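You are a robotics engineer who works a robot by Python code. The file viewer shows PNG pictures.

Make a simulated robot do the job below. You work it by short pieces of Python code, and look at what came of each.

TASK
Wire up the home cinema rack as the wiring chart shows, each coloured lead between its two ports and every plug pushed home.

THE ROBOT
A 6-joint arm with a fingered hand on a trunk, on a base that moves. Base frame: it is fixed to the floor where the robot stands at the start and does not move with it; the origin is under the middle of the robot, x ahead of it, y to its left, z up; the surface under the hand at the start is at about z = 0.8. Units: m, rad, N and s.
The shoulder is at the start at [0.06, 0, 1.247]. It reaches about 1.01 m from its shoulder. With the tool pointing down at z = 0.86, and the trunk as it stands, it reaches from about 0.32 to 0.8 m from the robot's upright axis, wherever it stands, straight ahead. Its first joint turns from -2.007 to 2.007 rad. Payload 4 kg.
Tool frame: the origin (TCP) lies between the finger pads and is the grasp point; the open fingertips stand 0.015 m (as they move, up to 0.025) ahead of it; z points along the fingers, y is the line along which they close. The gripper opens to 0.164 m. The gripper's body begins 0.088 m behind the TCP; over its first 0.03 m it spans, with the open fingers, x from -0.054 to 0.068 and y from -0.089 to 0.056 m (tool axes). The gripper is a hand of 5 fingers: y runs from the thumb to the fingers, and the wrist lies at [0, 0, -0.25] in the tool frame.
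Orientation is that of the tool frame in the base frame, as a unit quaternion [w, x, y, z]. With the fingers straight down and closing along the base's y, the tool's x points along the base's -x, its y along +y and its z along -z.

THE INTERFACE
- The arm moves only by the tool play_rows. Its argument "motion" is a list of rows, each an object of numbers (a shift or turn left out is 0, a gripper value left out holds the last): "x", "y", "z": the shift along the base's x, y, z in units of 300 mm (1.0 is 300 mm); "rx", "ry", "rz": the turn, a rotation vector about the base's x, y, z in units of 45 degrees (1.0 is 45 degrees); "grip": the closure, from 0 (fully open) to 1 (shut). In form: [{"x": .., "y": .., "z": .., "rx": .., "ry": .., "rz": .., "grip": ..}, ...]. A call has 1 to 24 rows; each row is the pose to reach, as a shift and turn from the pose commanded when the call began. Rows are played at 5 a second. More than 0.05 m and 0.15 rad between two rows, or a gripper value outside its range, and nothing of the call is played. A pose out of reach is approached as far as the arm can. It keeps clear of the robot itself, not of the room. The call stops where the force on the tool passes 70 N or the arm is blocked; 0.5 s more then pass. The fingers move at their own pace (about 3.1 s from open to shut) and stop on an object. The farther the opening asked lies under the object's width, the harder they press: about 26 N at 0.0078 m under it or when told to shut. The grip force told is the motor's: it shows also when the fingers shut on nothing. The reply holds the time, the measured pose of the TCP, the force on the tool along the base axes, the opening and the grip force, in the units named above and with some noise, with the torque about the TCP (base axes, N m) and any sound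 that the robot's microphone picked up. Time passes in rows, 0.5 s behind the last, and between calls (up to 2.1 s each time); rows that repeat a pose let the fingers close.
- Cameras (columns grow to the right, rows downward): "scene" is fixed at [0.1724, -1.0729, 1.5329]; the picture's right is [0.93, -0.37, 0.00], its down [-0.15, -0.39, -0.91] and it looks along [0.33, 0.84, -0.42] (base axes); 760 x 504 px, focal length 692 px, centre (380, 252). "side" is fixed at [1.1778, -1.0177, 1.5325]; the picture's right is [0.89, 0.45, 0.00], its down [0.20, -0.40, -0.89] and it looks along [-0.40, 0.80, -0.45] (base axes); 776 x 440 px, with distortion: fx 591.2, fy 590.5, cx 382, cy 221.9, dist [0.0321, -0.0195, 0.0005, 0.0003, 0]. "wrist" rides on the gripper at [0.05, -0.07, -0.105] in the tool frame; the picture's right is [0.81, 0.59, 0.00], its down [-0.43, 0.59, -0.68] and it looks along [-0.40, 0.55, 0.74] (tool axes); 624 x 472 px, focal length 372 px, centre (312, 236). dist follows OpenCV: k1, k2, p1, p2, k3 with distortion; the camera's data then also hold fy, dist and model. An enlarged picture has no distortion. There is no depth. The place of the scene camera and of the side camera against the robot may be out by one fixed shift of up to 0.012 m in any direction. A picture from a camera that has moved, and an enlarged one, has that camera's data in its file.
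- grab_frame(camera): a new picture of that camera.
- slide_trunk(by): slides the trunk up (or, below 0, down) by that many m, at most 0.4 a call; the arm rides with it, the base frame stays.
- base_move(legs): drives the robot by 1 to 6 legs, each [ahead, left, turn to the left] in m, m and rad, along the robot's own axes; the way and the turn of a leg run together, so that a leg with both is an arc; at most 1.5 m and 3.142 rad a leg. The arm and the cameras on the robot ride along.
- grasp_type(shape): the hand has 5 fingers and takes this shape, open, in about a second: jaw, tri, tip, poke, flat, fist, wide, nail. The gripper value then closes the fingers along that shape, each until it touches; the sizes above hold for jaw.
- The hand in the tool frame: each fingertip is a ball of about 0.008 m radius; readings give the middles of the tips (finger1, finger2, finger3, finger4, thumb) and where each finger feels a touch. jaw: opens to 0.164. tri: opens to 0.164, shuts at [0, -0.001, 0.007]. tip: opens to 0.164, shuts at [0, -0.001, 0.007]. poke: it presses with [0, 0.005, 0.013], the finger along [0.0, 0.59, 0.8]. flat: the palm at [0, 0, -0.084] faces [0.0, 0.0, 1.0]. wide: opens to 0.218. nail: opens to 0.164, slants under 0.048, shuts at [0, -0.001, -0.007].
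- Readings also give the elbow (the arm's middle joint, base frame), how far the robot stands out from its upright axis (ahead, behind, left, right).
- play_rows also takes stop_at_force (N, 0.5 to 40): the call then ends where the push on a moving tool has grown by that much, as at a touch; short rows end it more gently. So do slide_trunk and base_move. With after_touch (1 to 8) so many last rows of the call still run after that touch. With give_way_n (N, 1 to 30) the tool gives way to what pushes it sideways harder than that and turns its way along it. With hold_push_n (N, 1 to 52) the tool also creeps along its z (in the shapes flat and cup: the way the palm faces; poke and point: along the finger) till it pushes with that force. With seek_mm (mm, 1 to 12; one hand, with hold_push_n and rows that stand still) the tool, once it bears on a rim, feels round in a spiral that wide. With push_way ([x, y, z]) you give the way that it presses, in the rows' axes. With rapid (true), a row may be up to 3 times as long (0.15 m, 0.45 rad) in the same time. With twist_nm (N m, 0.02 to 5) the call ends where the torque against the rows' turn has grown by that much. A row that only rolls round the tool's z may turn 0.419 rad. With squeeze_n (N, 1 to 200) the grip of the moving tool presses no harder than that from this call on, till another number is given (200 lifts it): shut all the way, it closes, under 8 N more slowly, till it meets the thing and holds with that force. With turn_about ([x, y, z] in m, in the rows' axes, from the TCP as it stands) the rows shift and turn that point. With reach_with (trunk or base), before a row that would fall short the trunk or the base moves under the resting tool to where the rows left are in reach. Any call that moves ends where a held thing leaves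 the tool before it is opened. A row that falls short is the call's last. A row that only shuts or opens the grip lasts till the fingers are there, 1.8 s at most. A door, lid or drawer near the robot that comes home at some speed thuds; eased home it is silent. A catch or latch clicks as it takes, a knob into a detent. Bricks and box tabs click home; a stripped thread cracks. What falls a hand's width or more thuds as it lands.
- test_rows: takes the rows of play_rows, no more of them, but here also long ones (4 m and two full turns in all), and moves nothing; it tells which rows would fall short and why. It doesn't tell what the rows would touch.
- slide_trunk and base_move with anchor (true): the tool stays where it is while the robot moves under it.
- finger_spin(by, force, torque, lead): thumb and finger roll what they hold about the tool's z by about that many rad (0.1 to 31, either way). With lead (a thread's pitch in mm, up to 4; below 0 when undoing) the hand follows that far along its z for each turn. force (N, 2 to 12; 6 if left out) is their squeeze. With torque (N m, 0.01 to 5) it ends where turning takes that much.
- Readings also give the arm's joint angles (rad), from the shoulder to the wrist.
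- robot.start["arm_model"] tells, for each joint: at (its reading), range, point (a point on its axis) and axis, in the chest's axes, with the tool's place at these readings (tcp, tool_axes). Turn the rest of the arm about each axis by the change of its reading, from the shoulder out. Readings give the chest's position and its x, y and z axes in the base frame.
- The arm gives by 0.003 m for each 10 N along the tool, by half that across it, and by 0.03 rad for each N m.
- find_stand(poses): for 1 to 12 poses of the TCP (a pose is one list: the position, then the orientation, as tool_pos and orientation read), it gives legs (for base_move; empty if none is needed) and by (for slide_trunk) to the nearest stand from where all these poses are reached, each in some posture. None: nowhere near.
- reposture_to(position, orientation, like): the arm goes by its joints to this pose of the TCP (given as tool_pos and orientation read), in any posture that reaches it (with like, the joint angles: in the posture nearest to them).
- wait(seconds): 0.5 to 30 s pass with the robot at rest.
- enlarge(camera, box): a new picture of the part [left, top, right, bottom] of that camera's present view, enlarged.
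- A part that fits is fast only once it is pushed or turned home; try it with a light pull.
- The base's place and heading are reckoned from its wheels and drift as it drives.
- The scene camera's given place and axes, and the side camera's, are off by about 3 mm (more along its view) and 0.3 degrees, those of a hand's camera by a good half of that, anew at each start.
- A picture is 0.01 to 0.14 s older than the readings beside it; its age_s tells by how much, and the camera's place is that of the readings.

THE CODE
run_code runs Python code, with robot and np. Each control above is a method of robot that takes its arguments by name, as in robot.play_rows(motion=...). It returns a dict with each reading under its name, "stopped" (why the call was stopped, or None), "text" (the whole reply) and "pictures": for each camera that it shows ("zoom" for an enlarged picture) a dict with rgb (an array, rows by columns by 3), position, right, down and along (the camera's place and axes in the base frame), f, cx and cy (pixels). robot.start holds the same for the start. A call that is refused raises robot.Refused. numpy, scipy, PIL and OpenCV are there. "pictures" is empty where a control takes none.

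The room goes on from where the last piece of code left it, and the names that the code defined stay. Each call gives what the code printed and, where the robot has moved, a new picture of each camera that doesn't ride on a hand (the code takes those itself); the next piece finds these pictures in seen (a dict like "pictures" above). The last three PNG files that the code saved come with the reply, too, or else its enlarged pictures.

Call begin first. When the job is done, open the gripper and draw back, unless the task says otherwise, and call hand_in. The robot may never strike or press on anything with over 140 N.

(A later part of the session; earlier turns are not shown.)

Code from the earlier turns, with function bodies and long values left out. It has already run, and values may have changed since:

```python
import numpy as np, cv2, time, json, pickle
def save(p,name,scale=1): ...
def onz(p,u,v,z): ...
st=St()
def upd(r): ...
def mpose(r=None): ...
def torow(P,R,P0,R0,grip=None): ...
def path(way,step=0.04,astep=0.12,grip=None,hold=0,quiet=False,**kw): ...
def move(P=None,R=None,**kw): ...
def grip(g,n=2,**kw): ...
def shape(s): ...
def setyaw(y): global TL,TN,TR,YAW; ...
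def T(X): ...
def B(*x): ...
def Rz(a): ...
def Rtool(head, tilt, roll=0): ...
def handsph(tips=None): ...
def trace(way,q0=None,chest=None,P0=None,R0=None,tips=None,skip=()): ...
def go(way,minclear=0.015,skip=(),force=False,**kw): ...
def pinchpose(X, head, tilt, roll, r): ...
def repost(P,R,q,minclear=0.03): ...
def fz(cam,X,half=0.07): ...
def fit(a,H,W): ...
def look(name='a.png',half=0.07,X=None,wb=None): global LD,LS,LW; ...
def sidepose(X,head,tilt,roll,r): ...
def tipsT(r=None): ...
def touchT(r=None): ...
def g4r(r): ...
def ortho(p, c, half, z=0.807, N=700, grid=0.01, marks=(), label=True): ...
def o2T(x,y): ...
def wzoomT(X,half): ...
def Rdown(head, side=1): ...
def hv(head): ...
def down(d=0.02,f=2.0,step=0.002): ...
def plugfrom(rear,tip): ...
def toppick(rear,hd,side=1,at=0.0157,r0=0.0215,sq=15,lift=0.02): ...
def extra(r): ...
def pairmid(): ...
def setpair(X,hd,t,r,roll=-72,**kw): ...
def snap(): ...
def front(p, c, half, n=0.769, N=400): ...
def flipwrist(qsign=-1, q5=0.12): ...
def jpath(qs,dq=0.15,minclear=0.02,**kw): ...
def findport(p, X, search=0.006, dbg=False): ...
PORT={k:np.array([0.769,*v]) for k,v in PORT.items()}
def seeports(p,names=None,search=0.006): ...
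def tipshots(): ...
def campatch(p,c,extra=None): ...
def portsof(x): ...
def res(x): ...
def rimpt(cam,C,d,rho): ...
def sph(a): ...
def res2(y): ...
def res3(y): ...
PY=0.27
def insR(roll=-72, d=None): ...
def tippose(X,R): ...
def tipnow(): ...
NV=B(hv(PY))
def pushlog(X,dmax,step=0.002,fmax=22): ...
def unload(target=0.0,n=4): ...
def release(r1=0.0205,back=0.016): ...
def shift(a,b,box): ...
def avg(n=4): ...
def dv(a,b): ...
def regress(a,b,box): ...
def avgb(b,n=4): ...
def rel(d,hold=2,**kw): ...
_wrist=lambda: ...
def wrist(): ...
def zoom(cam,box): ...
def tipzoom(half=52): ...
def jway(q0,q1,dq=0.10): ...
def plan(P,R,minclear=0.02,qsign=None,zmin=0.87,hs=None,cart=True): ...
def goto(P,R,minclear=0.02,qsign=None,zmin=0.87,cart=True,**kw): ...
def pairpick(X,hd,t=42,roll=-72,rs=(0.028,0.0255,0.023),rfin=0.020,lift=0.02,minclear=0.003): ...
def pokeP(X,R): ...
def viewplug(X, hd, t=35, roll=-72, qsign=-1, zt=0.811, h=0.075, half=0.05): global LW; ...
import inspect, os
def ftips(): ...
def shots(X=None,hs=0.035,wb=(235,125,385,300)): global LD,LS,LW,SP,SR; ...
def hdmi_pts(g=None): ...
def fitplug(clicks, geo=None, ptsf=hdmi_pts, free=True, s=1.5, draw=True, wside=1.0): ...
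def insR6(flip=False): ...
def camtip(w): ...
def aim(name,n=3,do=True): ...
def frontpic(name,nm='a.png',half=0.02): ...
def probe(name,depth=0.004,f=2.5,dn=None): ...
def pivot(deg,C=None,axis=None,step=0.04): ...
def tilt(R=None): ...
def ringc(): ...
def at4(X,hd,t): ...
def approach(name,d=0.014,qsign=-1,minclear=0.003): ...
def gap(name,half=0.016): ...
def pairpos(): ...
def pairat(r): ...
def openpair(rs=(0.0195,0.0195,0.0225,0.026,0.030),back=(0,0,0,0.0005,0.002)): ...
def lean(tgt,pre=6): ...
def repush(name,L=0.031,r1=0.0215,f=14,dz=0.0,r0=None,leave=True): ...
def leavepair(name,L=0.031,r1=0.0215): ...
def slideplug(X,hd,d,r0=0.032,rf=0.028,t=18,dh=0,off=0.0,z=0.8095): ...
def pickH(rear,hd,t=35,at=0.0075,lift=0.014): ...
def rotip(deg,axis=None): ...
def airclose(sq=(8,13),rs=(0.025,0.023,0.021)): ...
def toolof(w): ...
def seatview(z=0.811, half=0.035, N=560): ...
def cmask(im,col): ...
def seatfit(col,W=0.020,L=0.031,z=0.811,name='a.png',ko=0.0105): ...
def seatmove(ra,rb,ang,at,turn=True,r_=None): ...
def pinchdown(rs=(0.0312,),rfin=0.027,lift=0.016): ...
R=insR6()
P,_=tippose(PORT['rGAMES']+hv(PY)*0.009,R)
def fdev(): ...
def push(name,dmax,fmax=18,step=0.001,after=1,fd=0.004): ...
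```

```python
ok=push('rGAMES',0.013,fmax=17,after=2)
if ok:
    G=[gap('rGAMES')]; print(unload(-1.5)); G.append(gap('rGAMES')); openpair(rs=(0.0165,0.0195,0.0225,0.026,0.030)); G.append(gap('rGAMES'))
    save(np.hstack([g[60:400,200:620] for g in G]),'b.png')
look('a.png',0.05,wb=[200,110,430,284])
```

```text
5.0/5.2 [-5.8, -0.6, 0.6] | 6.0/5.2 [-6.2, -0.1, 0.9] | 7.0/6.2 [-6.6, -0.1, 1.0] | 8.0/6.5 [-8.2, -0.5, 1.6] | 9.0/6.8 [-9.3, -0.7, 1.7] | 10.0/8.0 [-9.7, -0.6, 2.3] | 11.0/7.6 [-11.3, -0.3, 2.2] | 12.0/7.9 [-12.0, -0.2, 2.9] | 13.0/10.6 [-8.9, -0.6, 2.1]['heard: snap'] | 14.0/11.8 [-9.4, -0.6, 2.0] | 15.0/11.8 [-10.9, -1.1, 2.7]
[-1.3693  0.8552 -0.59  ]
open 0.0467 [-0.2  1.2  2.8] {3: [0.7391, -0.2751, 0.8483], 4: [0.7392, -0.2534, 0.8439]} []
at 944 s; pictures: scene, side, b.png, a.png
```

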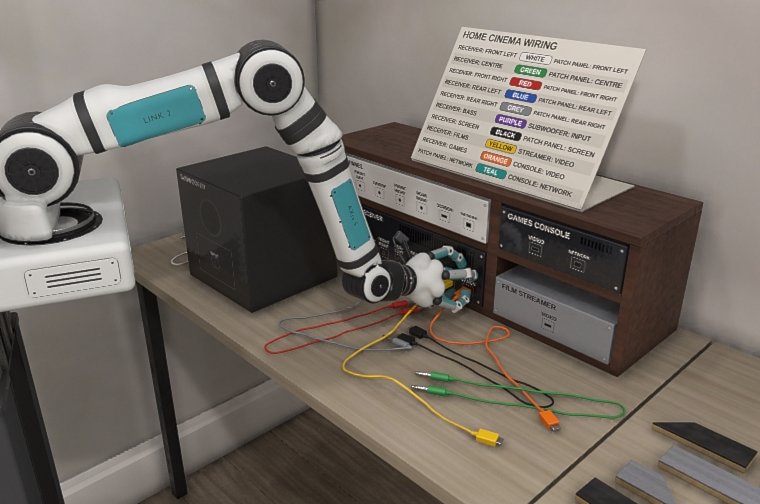

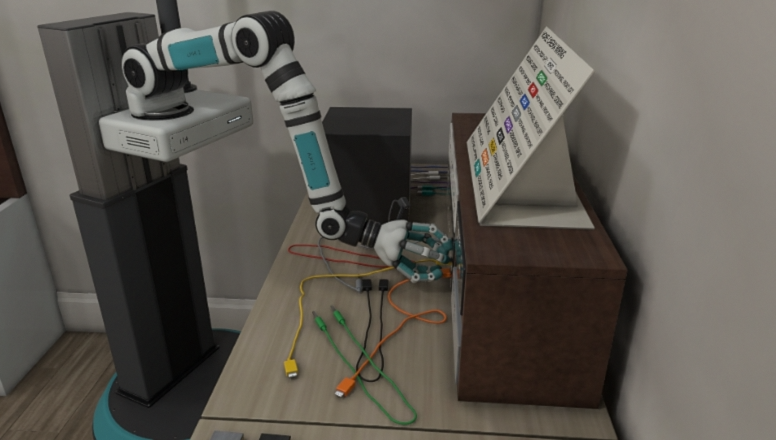

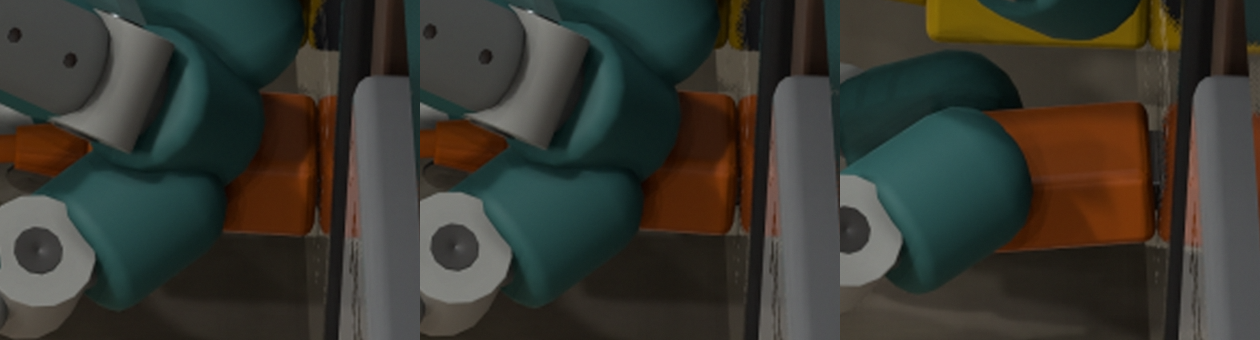

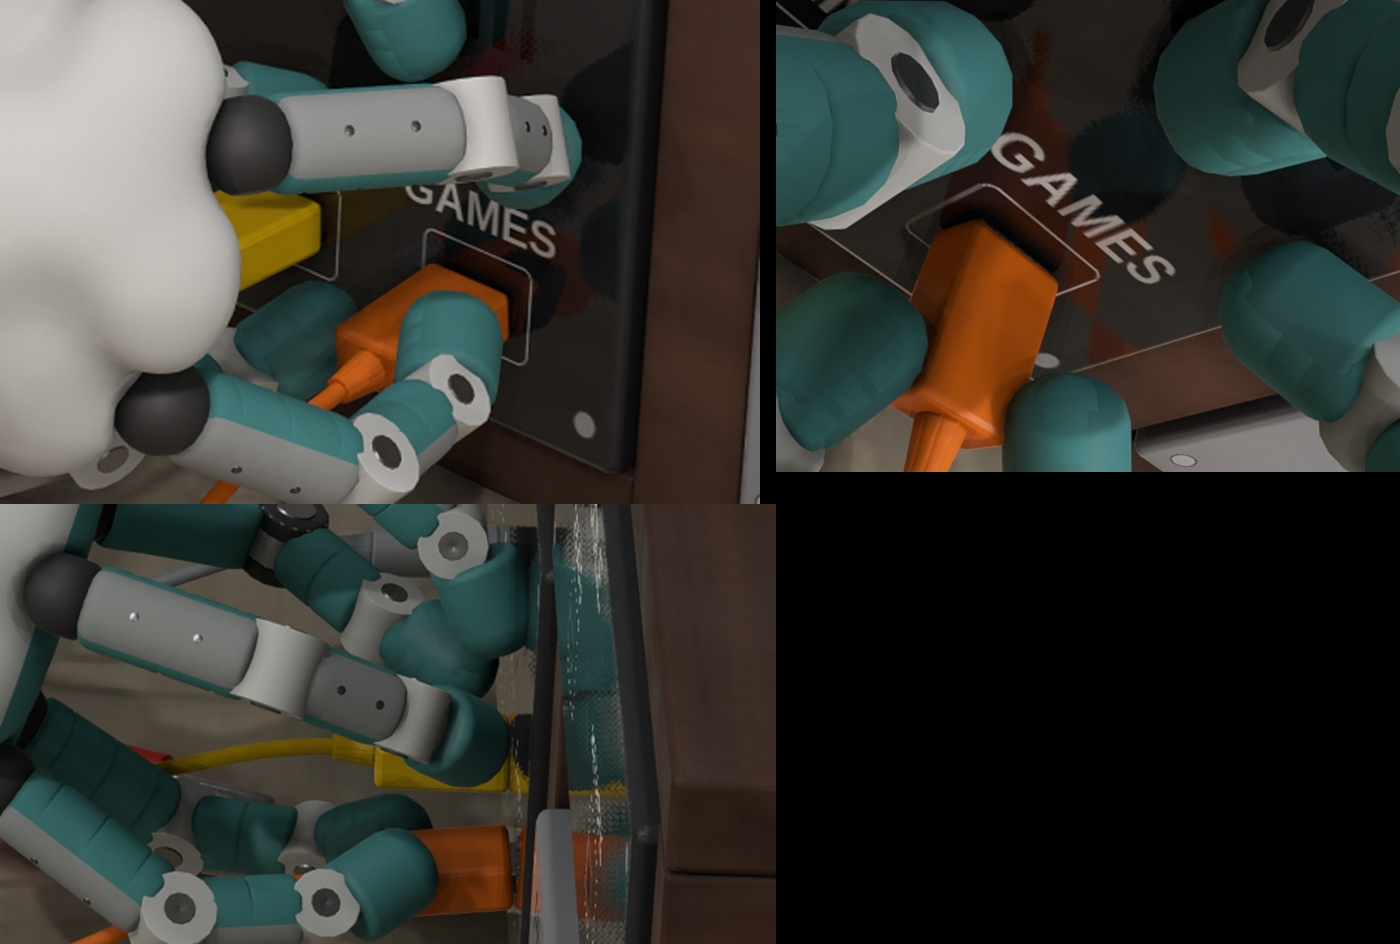

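```python
def offpair(r1=0.034,up=0.002,back=0.0025):
    r0=(st.r['opening']+0.016)/2; C=st.P+st.R@pairat(r0)+[0,0,up]-NV*back
    path([(C-st.R@pairat(r1),st.R)],step=0.003,grip=g4r(r1),hold=2,quiet=True); print('off',touchT(),T(st.r['force']).round(1))
def repush(name,L=0.031,r1=0.0215,f=14,dz=0.0035,t=68,leave=True,wig=0.002):
    X=PORT[name]; r0=(st.r['opening']+0.016)/2
    C=T(st.P+st.R@pairat(r0)); nb=X[0]-L-0.015
    move(st.P+TN*(nb-C[0]),step=0.004,quiet=True)
    R=Rtool(PY,t,-72); C=B(nb,X[1],X[2]+dz)
    go([(C-R@pairat(r0),R)],step=0.004,astep=0.05,minclear=0.001,quiet=True)
    path([(C-R@pairat(r1),R)],step=0.004,grip=g4r(r1),hold=3,quiet=True); print('behind',touchT(),((tipsT()[2:4]-X)*1000).round(1).tolist())
    ex=[]; o=[]
    for i in range(25):
        r=move(st.P+NV*0.0018,hold=2,quiet=True); F=T(r['mean force']); ex+=extra(r); o.append((round(float((tipsT()[2:4,0].mean()-X[0])*1000),1),round(float(F[0]),1)))
        if -F[0]>f or tipsT()[2:4,0].mean()>X[0]-L-0.001: break
    print(o,F.round(1),touchT()); G=[gap(name)]
    if wig:
        P0=st.P.copy(); r=path([(P0+B(d),st.R) for d in ([0.0005,0,wig],[0.001,0,-wig],[0.001,wig*.7,0],[0.001,-wig*.7,0],[0.001,0,wig*0.3])],step=0.001,hold=2,quiet=True); ex+=extra(r); print(T(r['mean force']).round(1),ex)
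    G.append(gap(name))
    if leave:
        move(st.P-NV*0.018,step=0.003,quiet=True); leavepair(name,L+0.004,r1); G.append(gap(name))
    save(np.hstack([g[60:400,160:620] for g in G]),'b.png')
offpair(); repush('rGAMES')
```

```text
off {} [0.1 0.4 0.8]
behind {} [[-46.2, -8.1, 6.7], [-45.6, 11.9, 8.6]]
[(-43.5, -3.1), (-43.1, -5.1), (-43.4, -8.1), (-43.9, -12.9), (-43.3, -15.2)] [-15.2  -2.3   2.3] {3: [0.7338, -0.2777, 0.8458]}
[-15.9  -3.6  -0.4] []
left None {}
at 962 s; pictures: scene, side, b.png
```

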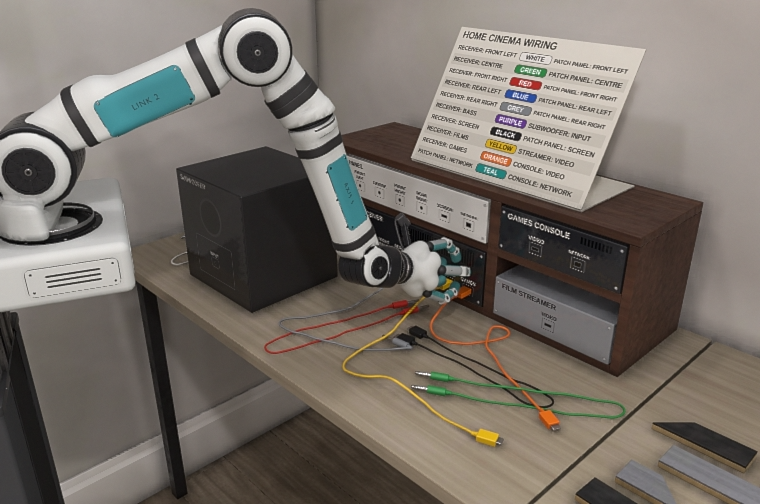

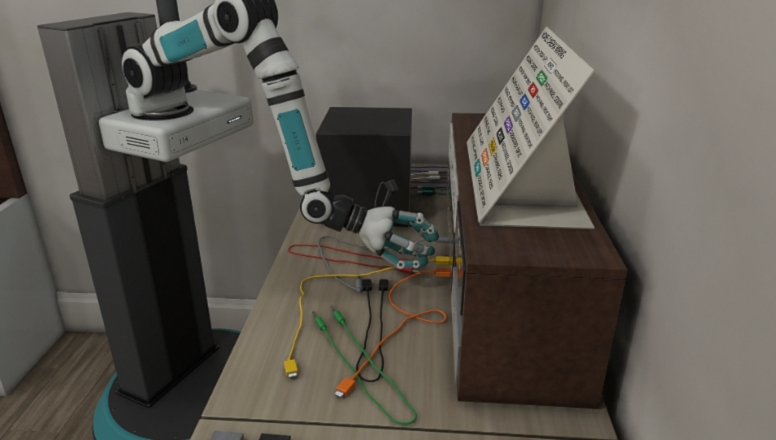

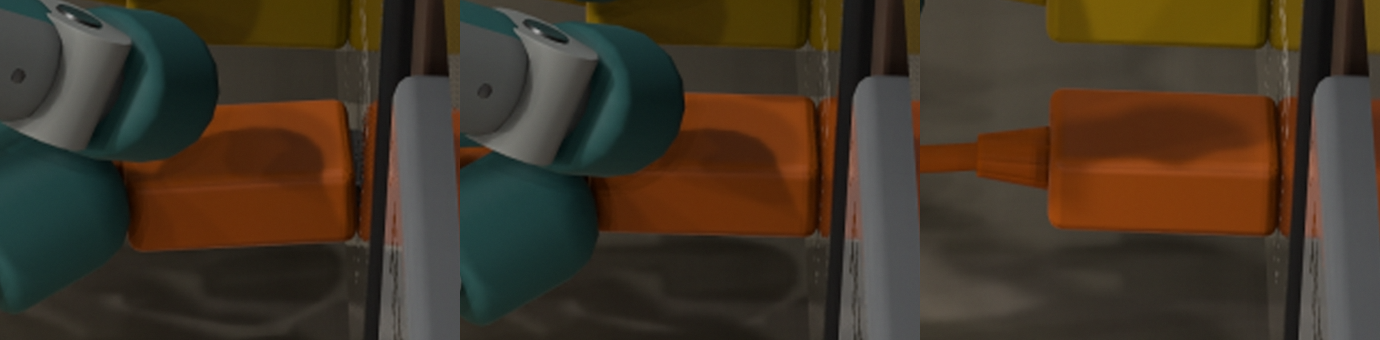

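```python
def hoverpick(col,rear,hd,t=38,at=0.0065,r0=0.0335,qsign=-1,h=0.03,fit=None,minclear=0.004,**kw):
    if st.r['shape']!='jaw': shape('jaw')
    X=np.array(rear)+hv(hd)*at; P,R=pinchpose(B(X[0],X[1],0.808),hd,t,-72,r0)
    if abs(st.r['opening']-(2*r0-0.016))>0.003: grip(g4r(r0),2,squeeze_n=200)
    goto(P+[0,0,0.06],R,qsign=qsign,minclear=max(minclear,0.008),zmin=0.875)
    go([(P+[0,0,h],R)],step=0.015,hold=2,minclear=minclear,skip=('table',)); ims=[]
    if col is None: save(seatview(),'a.png'); return
    fit=fit or seatfit
    s=fit(col,**kw); ims.append(st.seatim)
    try:
        if abs(s[3]-kw.get('L',0.031))>0.004 or np.hypot(s[0]+at,s[1])>0.02: raise Exception('odd fit')
        seatmove(*s[:3],at); go([(st.P+[0,0,0.0095-h],st.R)],step=0.008,hold=2,minclear=minclear,skip=('table',)); s=fit(col,**kw); ims.append(st.seatim)
        if abs(s[3]-kw.get('L',0.031))>0.003 or np.hypot(s[0]+at,s[1])>0.006: raise Exception('odd fit')
        if abs(s[0]+at)>0.0007 or abs(s[1])>0.001 or abs(s[2])>3: seatmove(*s[:3],at)
    finally: save(np.hstack(ims),'a.png')
go([(st.P+B(-0.03,0,0.04),st.R)])
sd=fz('side',B(0.47,-0.55,0.81),0.06); m=cmask(sd['rgb'],'yellow'); m=cv2.morphologyEx(m.astype(np.uint8),cv2.MORPH_OPEN,np.ones((25,25),np.uint8)); y,x=np.nonzero(m); c=T(onz(sd,x.mean(),y.mean(),0.8055)); print(c)
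hoverpick('yellow',c-hv(-75)*0.0155,-75,t=38)
pinchdown(); airclose()
```

```text
[ 0.4681 -0.5548  0.8055]
seat rear -2.6 -3.0 ang 6.5 len 30.9
Traceback (most recent call last):
  File "code138", line 18, in <module>
    hoverpick('yellow',c-hv(-75)*0.0155,-75,t=38)
    ~~~~~~~~~^^^^^^^^^^^^^^^^^^^^^^^^^^^^^^^^^^^^
  File "code138", line 12, in hoverpick
    seatmove(*s[:3],at); go([(st.P+[0,0,0.0095-h],st.R)],step=0.008,hold=2,minclear=minclear,skip=('table',)); s=fit(col,**kw); ims.append(st.seatim)
                                                                                                                 ~~~^^^^^^^^^^
  File "code132", line 12, in seatfit
    if c==0: save(im,name); raise Exception('no plug')
                            ^^^^^^^^^^^^^^^^^^^^^^^^^^
Exception: no plug
at 971 s; pictures: scene, side, a.png
```

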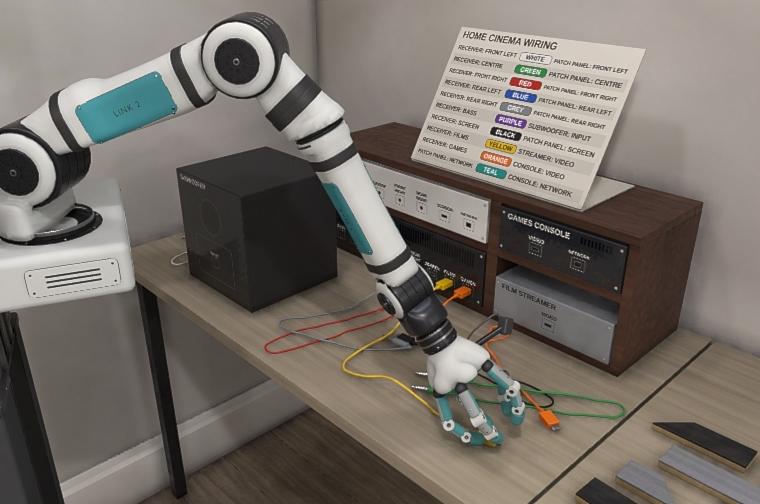

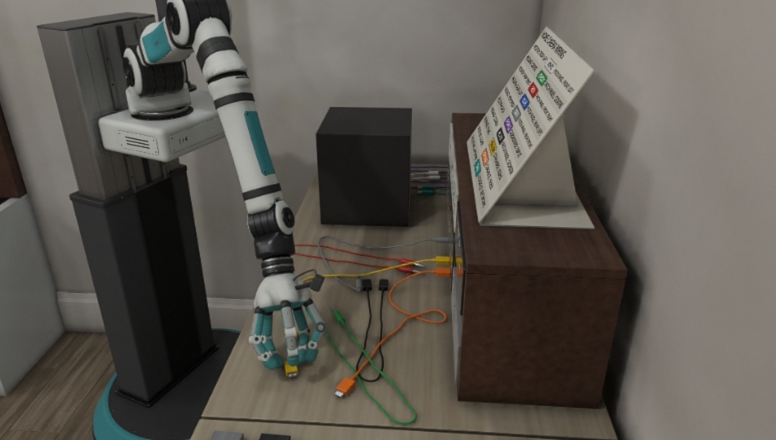

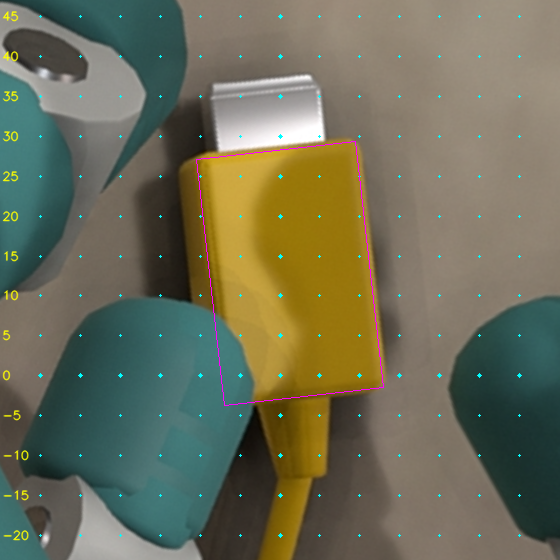

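```python
def cmask(im,col):
    h=cv2.cvtColor(im,cv2.COLOR_RGB2HSV).astype(int); H,S,V=h[...,0]*2,h[...,1],h[...,2]
    rg={'orange':(10,34,125),'yellow':(36,58,120),'green':(100,152,90),'blue':(205,240,90),'purple':(255,300,70)}
    if col=='red': return ((H<10)|(H>345))&(S>115)&(V>30)
    if col=='black': return (V<42)&(S<70)&(im.sum(2)>0)
    a,b,s=rg[col]; return (H>=a)&(H<=b)&(S>s)&(V>25)
s=seatfit('yellow'); save(st.seatim,'a.png')
if abs(s[3]-0.031)<0.002:
    seatmove(*s[:3],0.0065); pinchdown(); airclose()
```

```text
seat rear -6.1 -1.4 ang -1.0 len 31.9
down [0.8099 0.8088] {4: [0.4803, -0.542, 0.801]}
lift {3: [0.4572, -0.5576, 0.8262], 4: [0.4764, -0.5504, 0.826]}
8 0.0079 8.0 [3, 4] [[9.9, 1.4, 6.3], [1.9, 7.9, 6.5], [-8.1, 18.2, 6.4], [-16.9, -13.7, 6.8], [-0.2, -6.3, 5.2]] []
13 0.0076 13.1 [3, 4] [[9.3, 1.1, 6.2], [0.0, 8.6, 5.3], [-5.7, 15.5, 4.7], [-11.8, -15.2, 3.8], [0.3, -4.1, 3.9]] []
0.0076 12.6 [3, 4] [[9.3, 1.1, 6.2], [0.0, 8.6, 5.3], [-5.7, 15.5, 4.7], [-11.8, -15.2, 3.8], [0.3, -4.1, 3.9]]
at 989 s; pictures: scene, side, a.png, b.png
```

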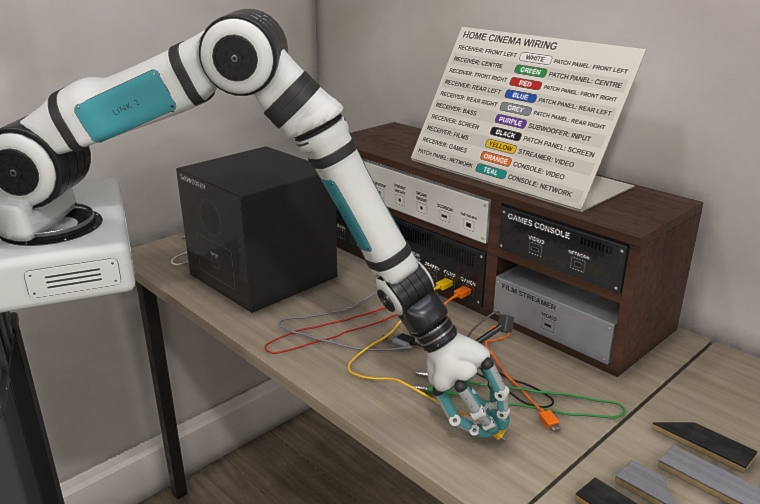

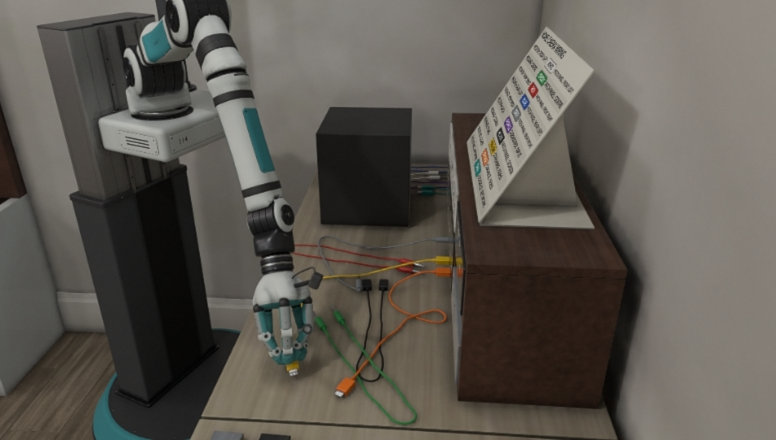

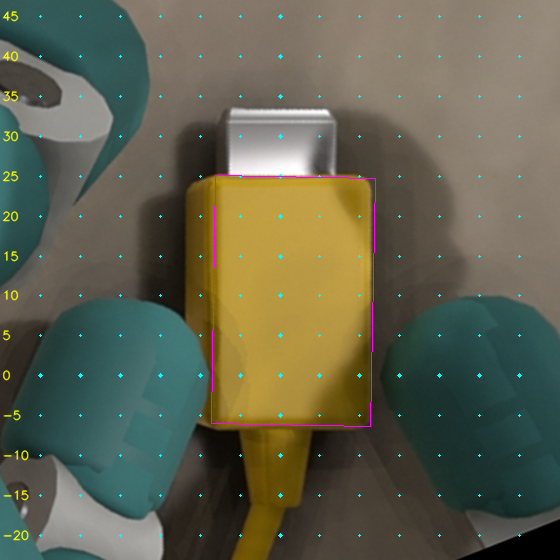

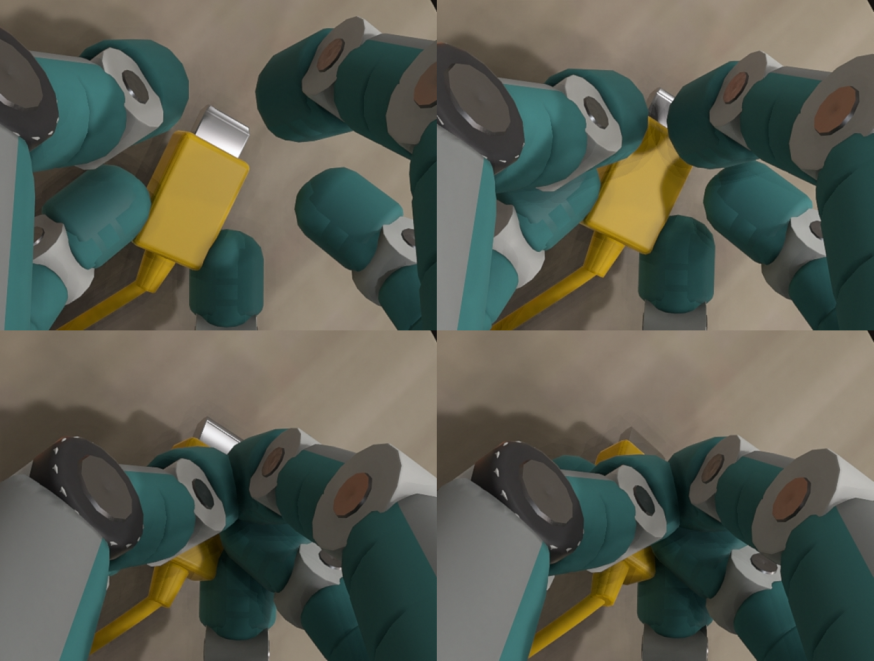

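```python
def shots(dx=0.02,hs=0.035,wb=(240,120,390,290),CW=520,CH=600):
    global LS,LD,LW,SP,SR
    SP,SR=st.P.copy(),st.R.copy(); st.f0=np.array(st.r['fingertips'])
    X=SP+SR@np.array([0,0,dx]); LS=fz('scene',X-SR[:,2]*0.02,hs); LD=fz('side',X,hs)
    cx,cy=(wb[0]+wb[2])/2,(wb[1]+wb[3])/2; h=(wb[3]-wb[1])/2; LW=zoom('wrist',[cx-h*1.322,cy-h,cx+h*1.322,cy+h])
    st.crop={'w':(190,50,0),'d':(420,40,CW),'s':(280,60,2*CW)}; ims=[]
    for c,p in (('w',LW),('d',LD),('s',LS)):
        im=cv2.resize(p['rgb'],None,fx=1.5,fy=1.5,interpolation=cv2.INTER_CUBIC); x0,y0,_=st.crop[c]; im=im[y0:y0+CH,x0:x0+(CW if c!='s' else 420)]
        ims.append((255*(im/255.)**0.75).astype(np.uint8))
    st.comp=np.hstack(ims); save(st.comp,'a.png')
def fitc(clicks,**kw):
    cl={c:{n:(u-st.crop[c][2]+st.crop[c][0],v+st.crop[c][1]) for n,(u,v) in d.items()} for c,d in clicks.items()}
    kw.setdefault('free',False); kw.setdefault('draw',False); return fitplug(cl,**kw)
w=[(st.P+[0,0,0.03],st.R),(B(0.52,-0.53,0.89),Rtool(-50,58,-72)),(B(0.66,-0.47,0.885),Rtool(0,68,-72))]
go(w,step=0.015,astep=0.07,hold=3); print(touchT(),st.r['grip_force'],ftips()); shots(); os.remove('b.png')
```

```text
{3: [0.6609, -0.4791, 0.875], 4: [0.6626, -0.4583, 0.8775]} 12.5 [[8.9, 2.1, 6.5], [0.4, 8.2, 6.0], [-5.7, 15.5, 4.7], [-11.8, -15.2, 3.8], [0.3, -4.1, 3.9]]
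at 995 s; pictures: scene, side, a.png
```

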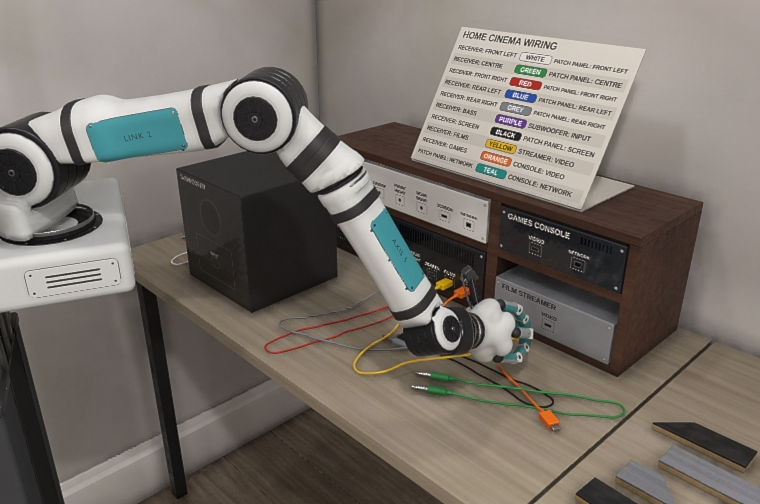

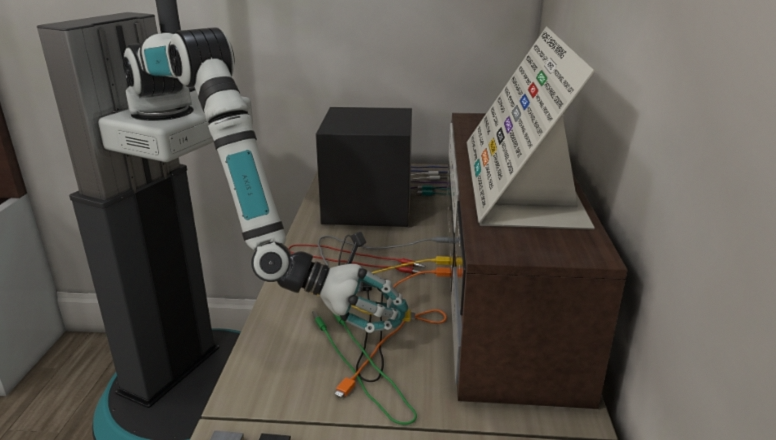

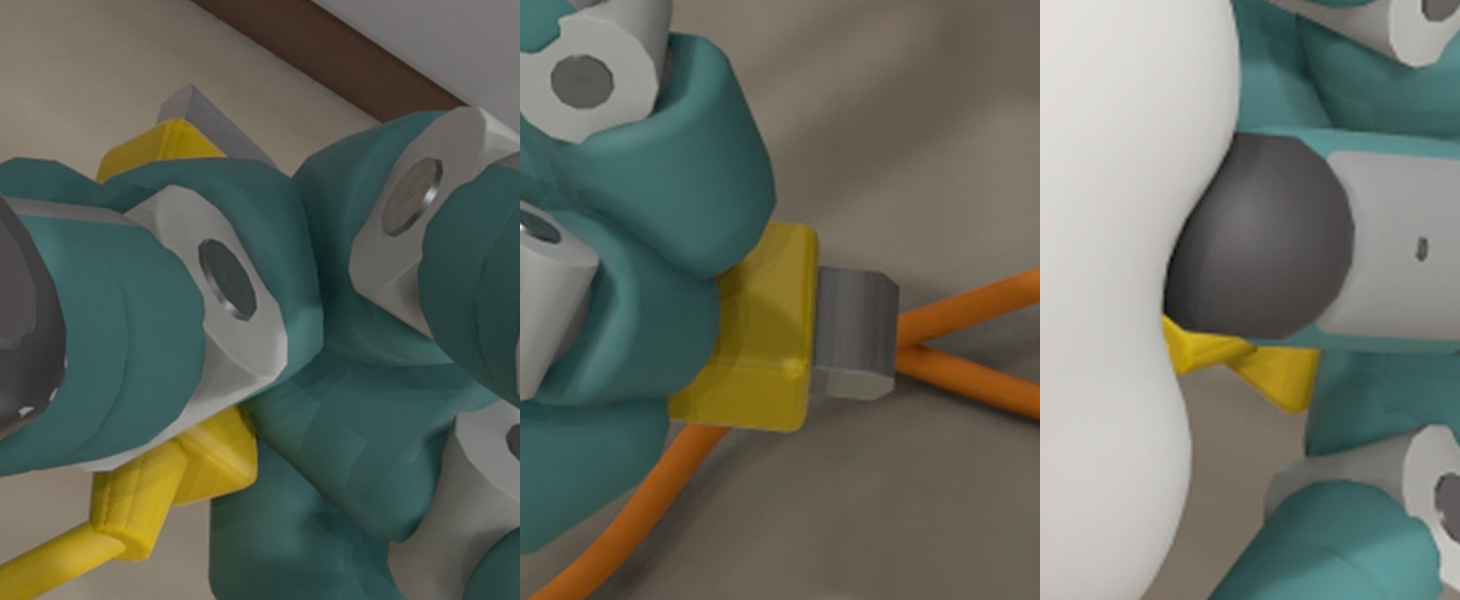

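```python
x=fitc({'w':{'tTL':(192,85),'tTL-tTR':(274,166),'tBL':(164,101),'fTL':(181,120),'fBL':(104,156),'rTR':(253,482),'rBR':(181,504),'e':(119,538)},
 'd':{'tTL':(900,274),'tTR':(895,373),'tBR':(892,402),'bTL':(819,267),'bTR':(814,368),'bBR':(813,395),'fTL':(817,226),'fTR':(808,364),'fBR':(801,431),'fBR-rBR':(672,419)},
 's':{'rBR':(1291,412)}})
print(PORT['sVID'])
approach('sVID'); aim('sVID',n=1); probe('sVID'); print(fdev()); frontpic('sVID')
```

```text
tip T [ 0.695  -0.4657  0.8669] tool [-0.0048 -0.0029  0.0392] ypr [ 0.7  4.6 16.2] sd [0.58 0.16 0.66] [1.  0.8 0.4]
geo [13.7  4.4  9.  20.  11.  31.  11. ] camshift [-0.6 -0.5 -1.1 -1.5] res 3.2 0.92
[ 0.7693 -0.4618  0.8448]
tilt 73.6 tip [-14.3  -0.7   2. ]
aim dn,dl,dz [[14.4, 0.1, -0.8]] score 0.51 size [27.84 21.88]
-3.0 [ 0.3  0.2 -0.3] [] | -2.0 [-0.4  0.1 -0.2] [] | -1.0 [-0.3 -0.1  0.1] [] | -0.0 [ 0.   0.5 -0.3] [] | 1.0 [-0.6  0.3  0.4] [] | 2.0 [-1.7  0.6  0.4] [] | 3.0 [-3.5  0.2  0. ] [] | blocked
0.0012000000000000001
at 1004 s; pictures: scene, side, a.png
```

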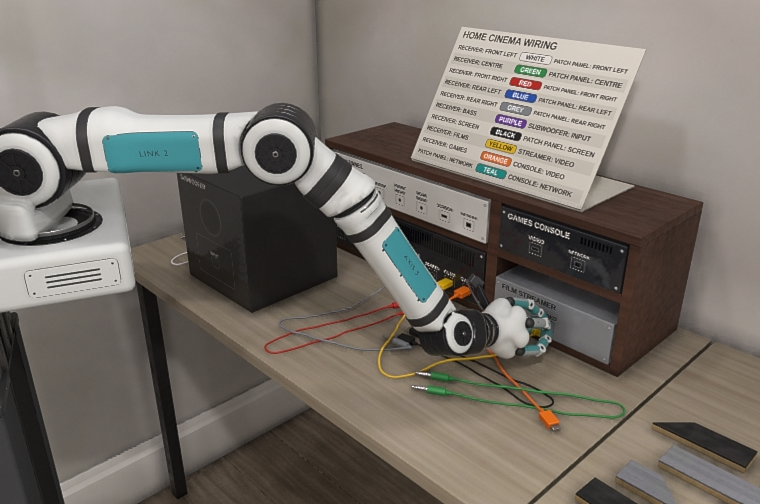

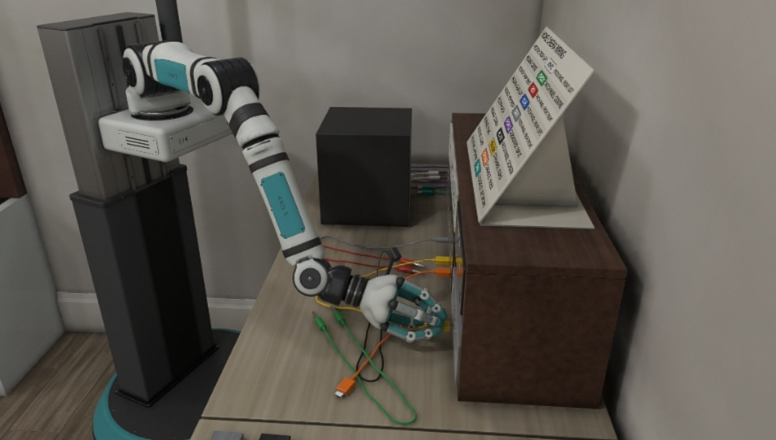

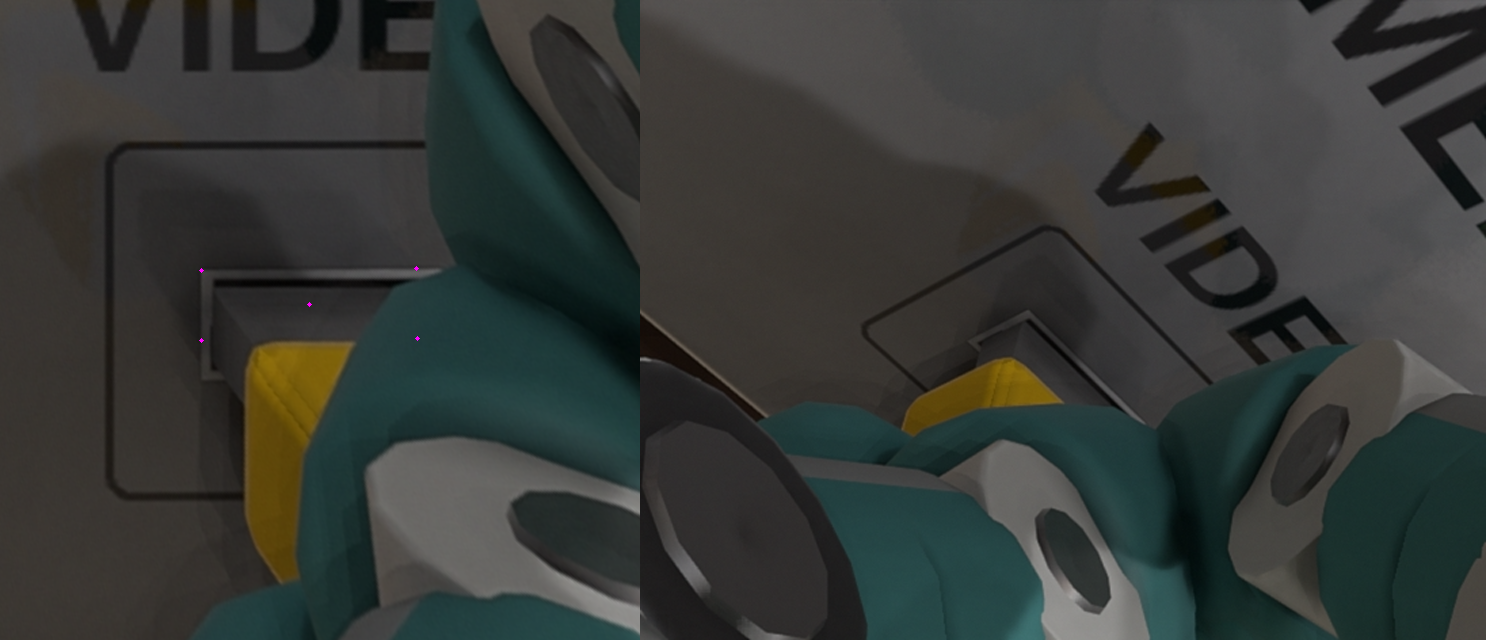

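```python
def openpair(rs=(0.0165,0.0195,0.0225,0.026,0.030,0.0335),back=(0,0,0,0,0.0005,0.002),up=(0,0.001,0.002,0.002,0.002,0.002)):
    C=st.P+st.R@pairpos(); P0,R0=st.P.copy(),st.R.copy(); rows=[]
    for i,(r_,b,u) in enumerate(zip(rs,back,up)):
        P=C-R0@pairat(r_)-NV*b+[0,0,u]
        if i==0: P=(P+P0)/2
        rows.append(torow(P,R0,P0,R0,g4r(r_)))
    r=upd(robot.play_rows(motion=rows+[rows[-1]]*2,squeeze_n=200))
    if r['stopped']: print('stopped',r['stopped']); st.P,st.R=mpose()
    else: st.P=P
    print('open',r['opening'],T(r['force']).round(1),touchT(),extra(r)); return r
def home(name,dmax=0.0135,fmax=17,**kw):
    ok=push(name,dmax,fmax=fmax,after=2)
    if ok:
        G=[gap(name)]; print(unload(-2)); openpair(**kw); G.append(gap(name))
        save(np.hstack([g[60:400,160:620] for g in G]),'b.png')
    return ok
ok=home('sVID')
look('a.png',0.05,wb=[170,110,450,322])
```

```text
4.0/1.0 [-3.5, -0.0, 0.6] | 5.0/1.9 [-5.4, -0.2, 0.6] | 6.0/1.9 [-5.4, 0.0, 1.0] | 7.0/1.8 [-6.2, -0.3, 0.4] | 8.0/4.1 [-8.3, -0.1, 1.5] | 9.0/4.4 [-9.3, 0.3, 2.0] | 10.0/5.1 [-10.8, -0.4, 1.9] | 11.0/5.7 [-12.0, -0.2, 2.2] | 12.0/5.8 [-13.1, -0.4, 2.6] | 13.0/8.3 [-9.5, -0.8, 2.2] | 14.0/10.1 [-9.7, -1.4, 2.3]['heard: snap'] | 15.0/10.3 [-11.0, -1.4, 2.2] | 16.0/10.4 [-12.5, -0.7, 2.4]
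[-1.8263  0.2849  0.63  ]
open 0.0534 [-0.9  0.5 -0.1] {} []
at 1019 s; pictures: scene, side, b.png, a.png
```

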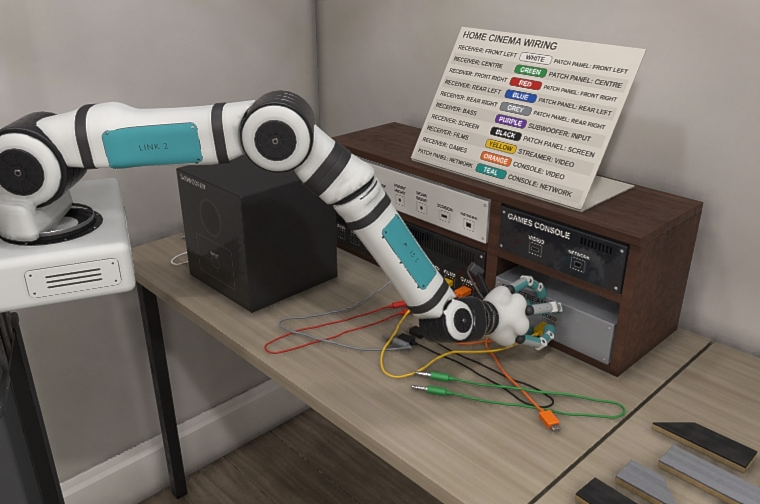

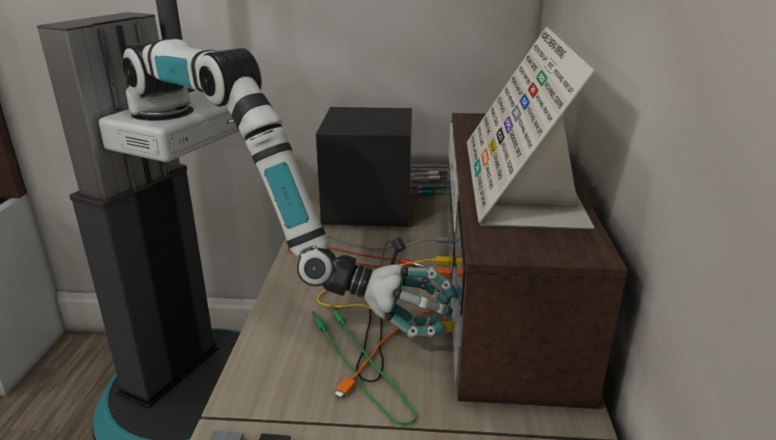

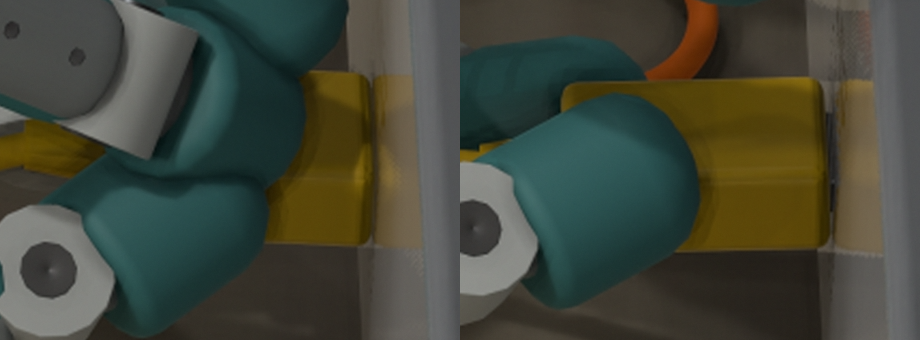

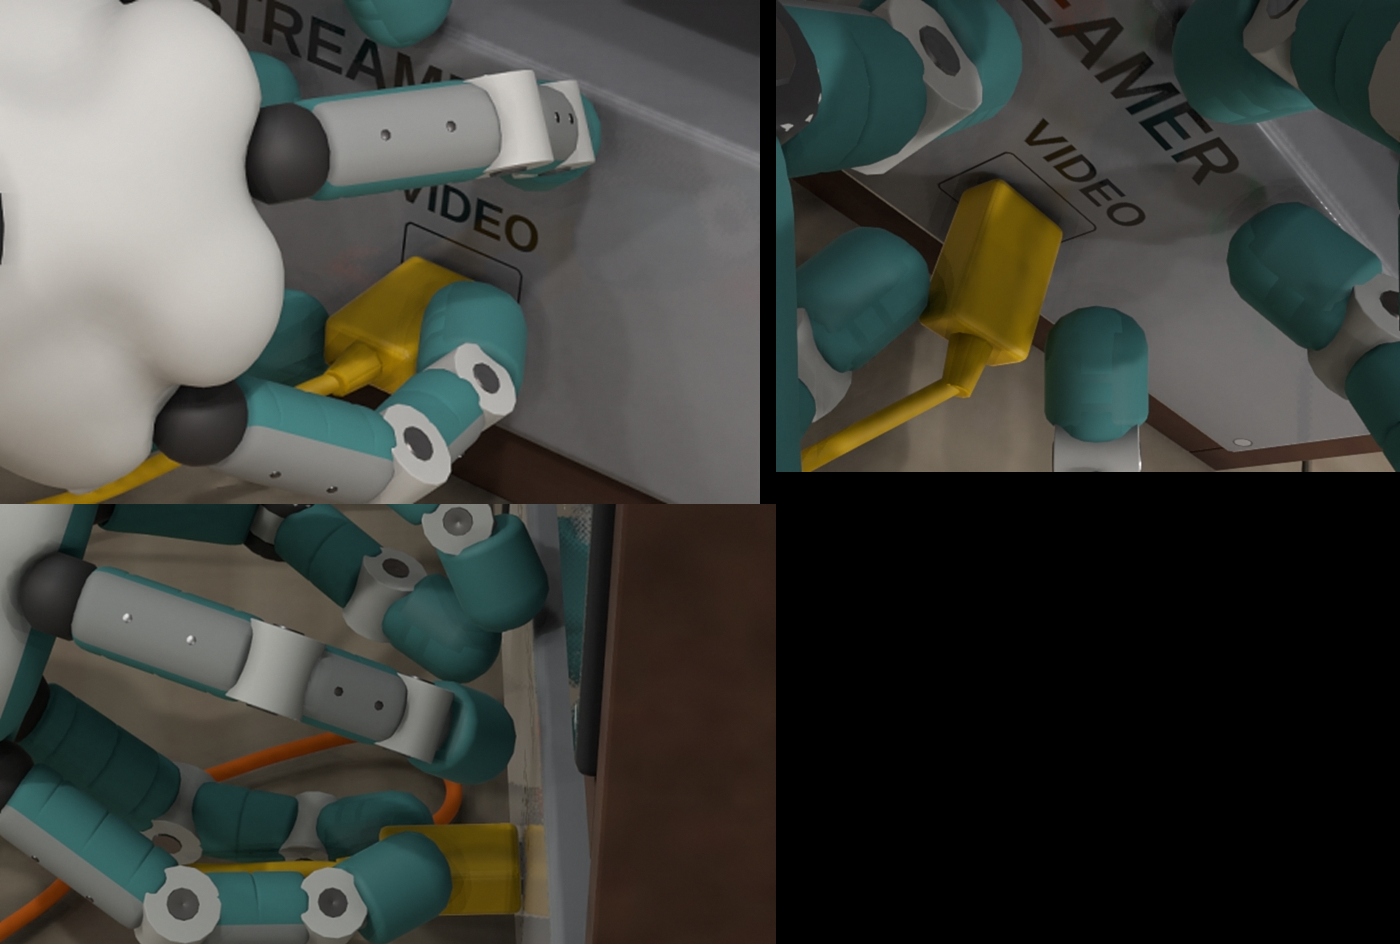

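```python
repush('sVID',leave=False,dz=0.0025)
def backoff(name,L=0.031,r1=0.0215,r2=0.028,d=0.022):
    X=PORT[name]; R=st.R.copy(); C=T(st.P+R@pairat(r1)); move(st.P+TN*(X[0]-L-d-C[0]),step=0.003,quiet=True)
    C=st.P+R@pairat(r1); path([(C-R@pairat(r2),R)],step=0.003,grip=g4r(r2),hold=1,quiet=True)
backoff('sVID'); look('a.png',0.06)
```

```text
behind {} [[-47.0, -10.7, 4.1], [-46.5, 12.4, 4.2]]
[(-45.1, 0.2), (-43.5, -0.7), (-42.2, -2.4), (-44.5, -6.3), (-41.3, -12.2), (-41.1, -16.3)] [-16.3   1.4   1.9] {3: [0.7361, -0.4732, 0.844], 4: [0.7362, -0.4507, 0.8435]}
[-17.5   1.1   2.5] []
at 1035 s; pictures: scene, side, b.png, a.png
```

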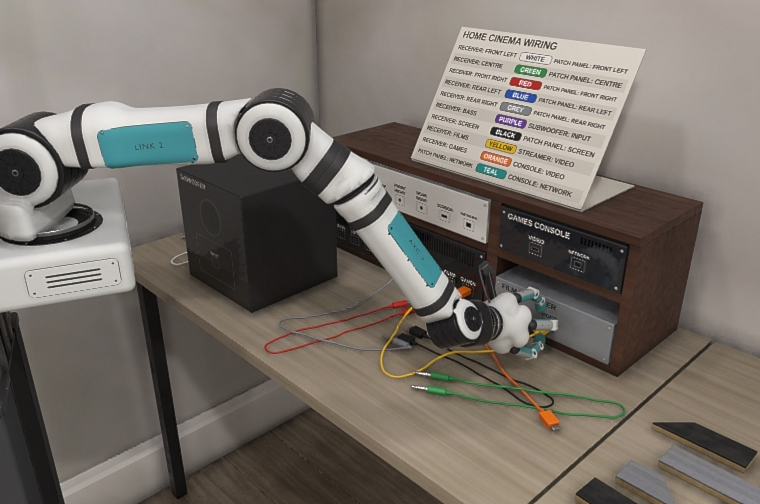

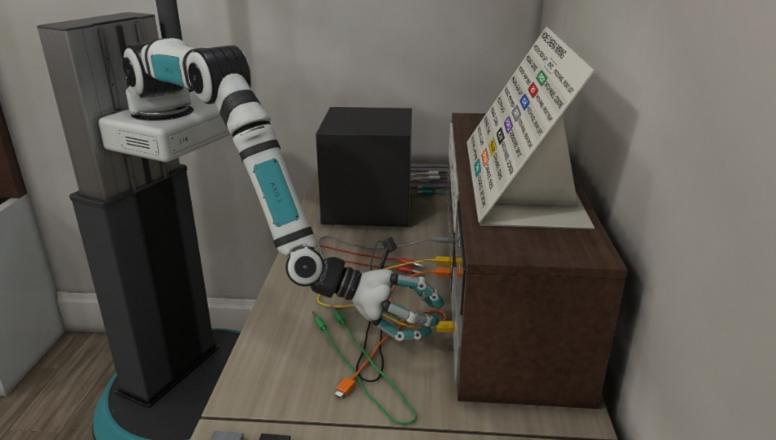

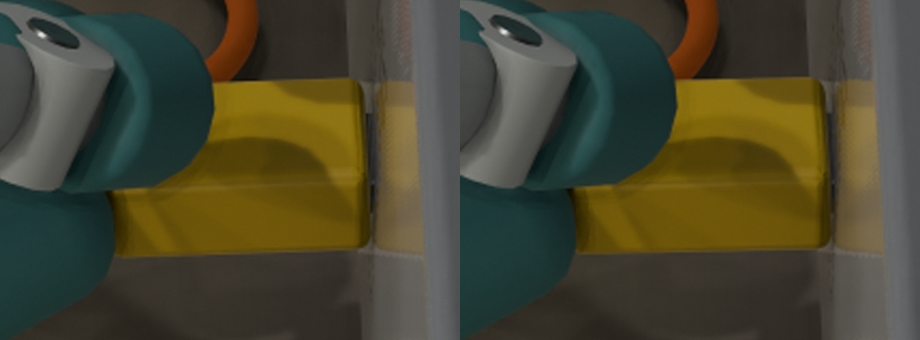

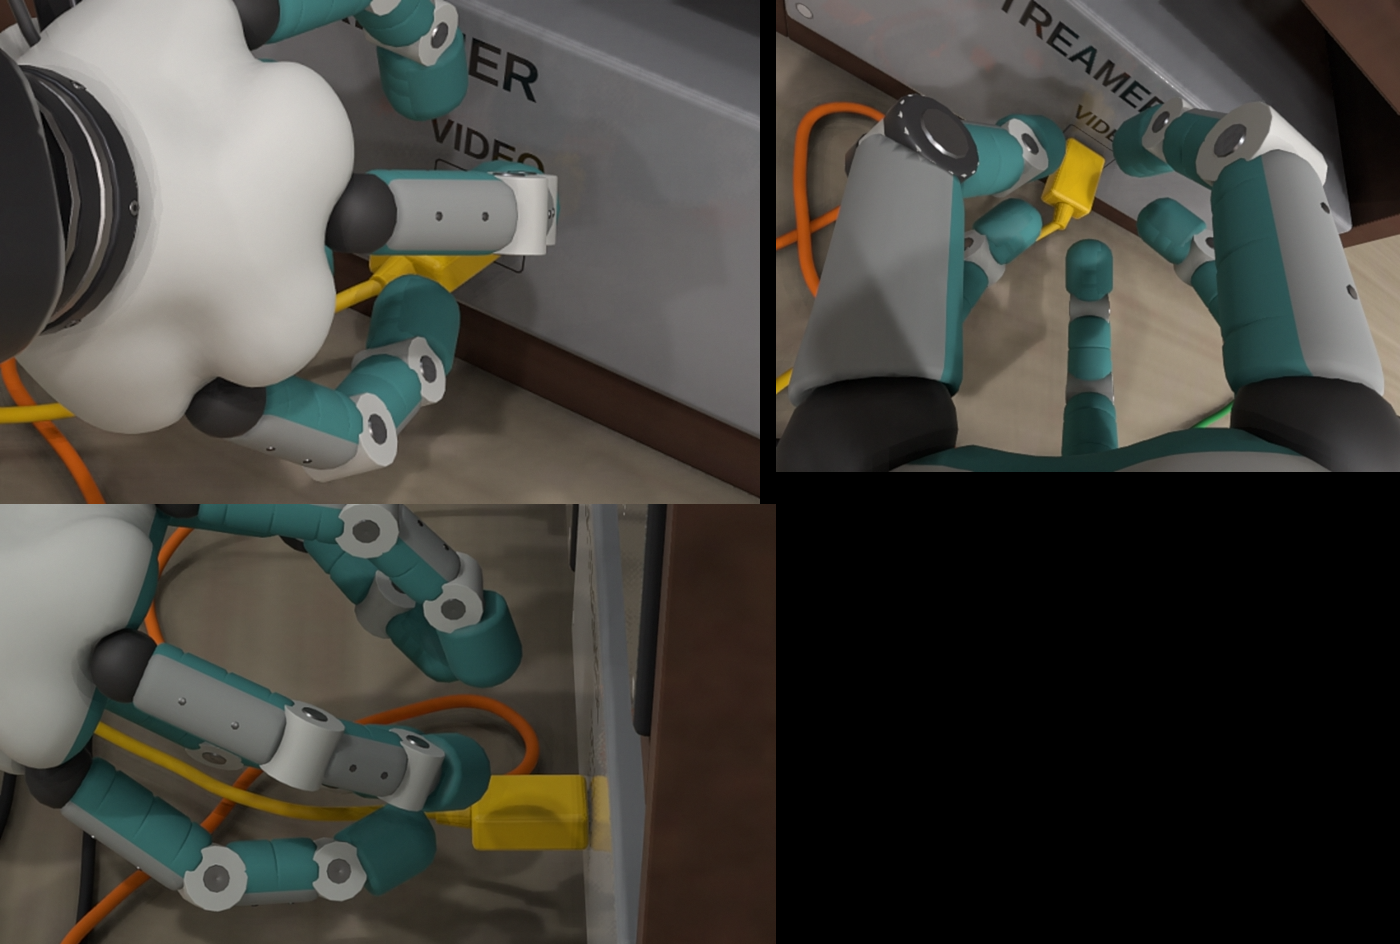

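```python
G=[gap(k) for k in ('sVID','rGAMES','rFILMS')]; save(np.hstack([g[60:400,160:620] for g in G]),'b.png')
```

```text
at 1035 s; pictures: b.png
```

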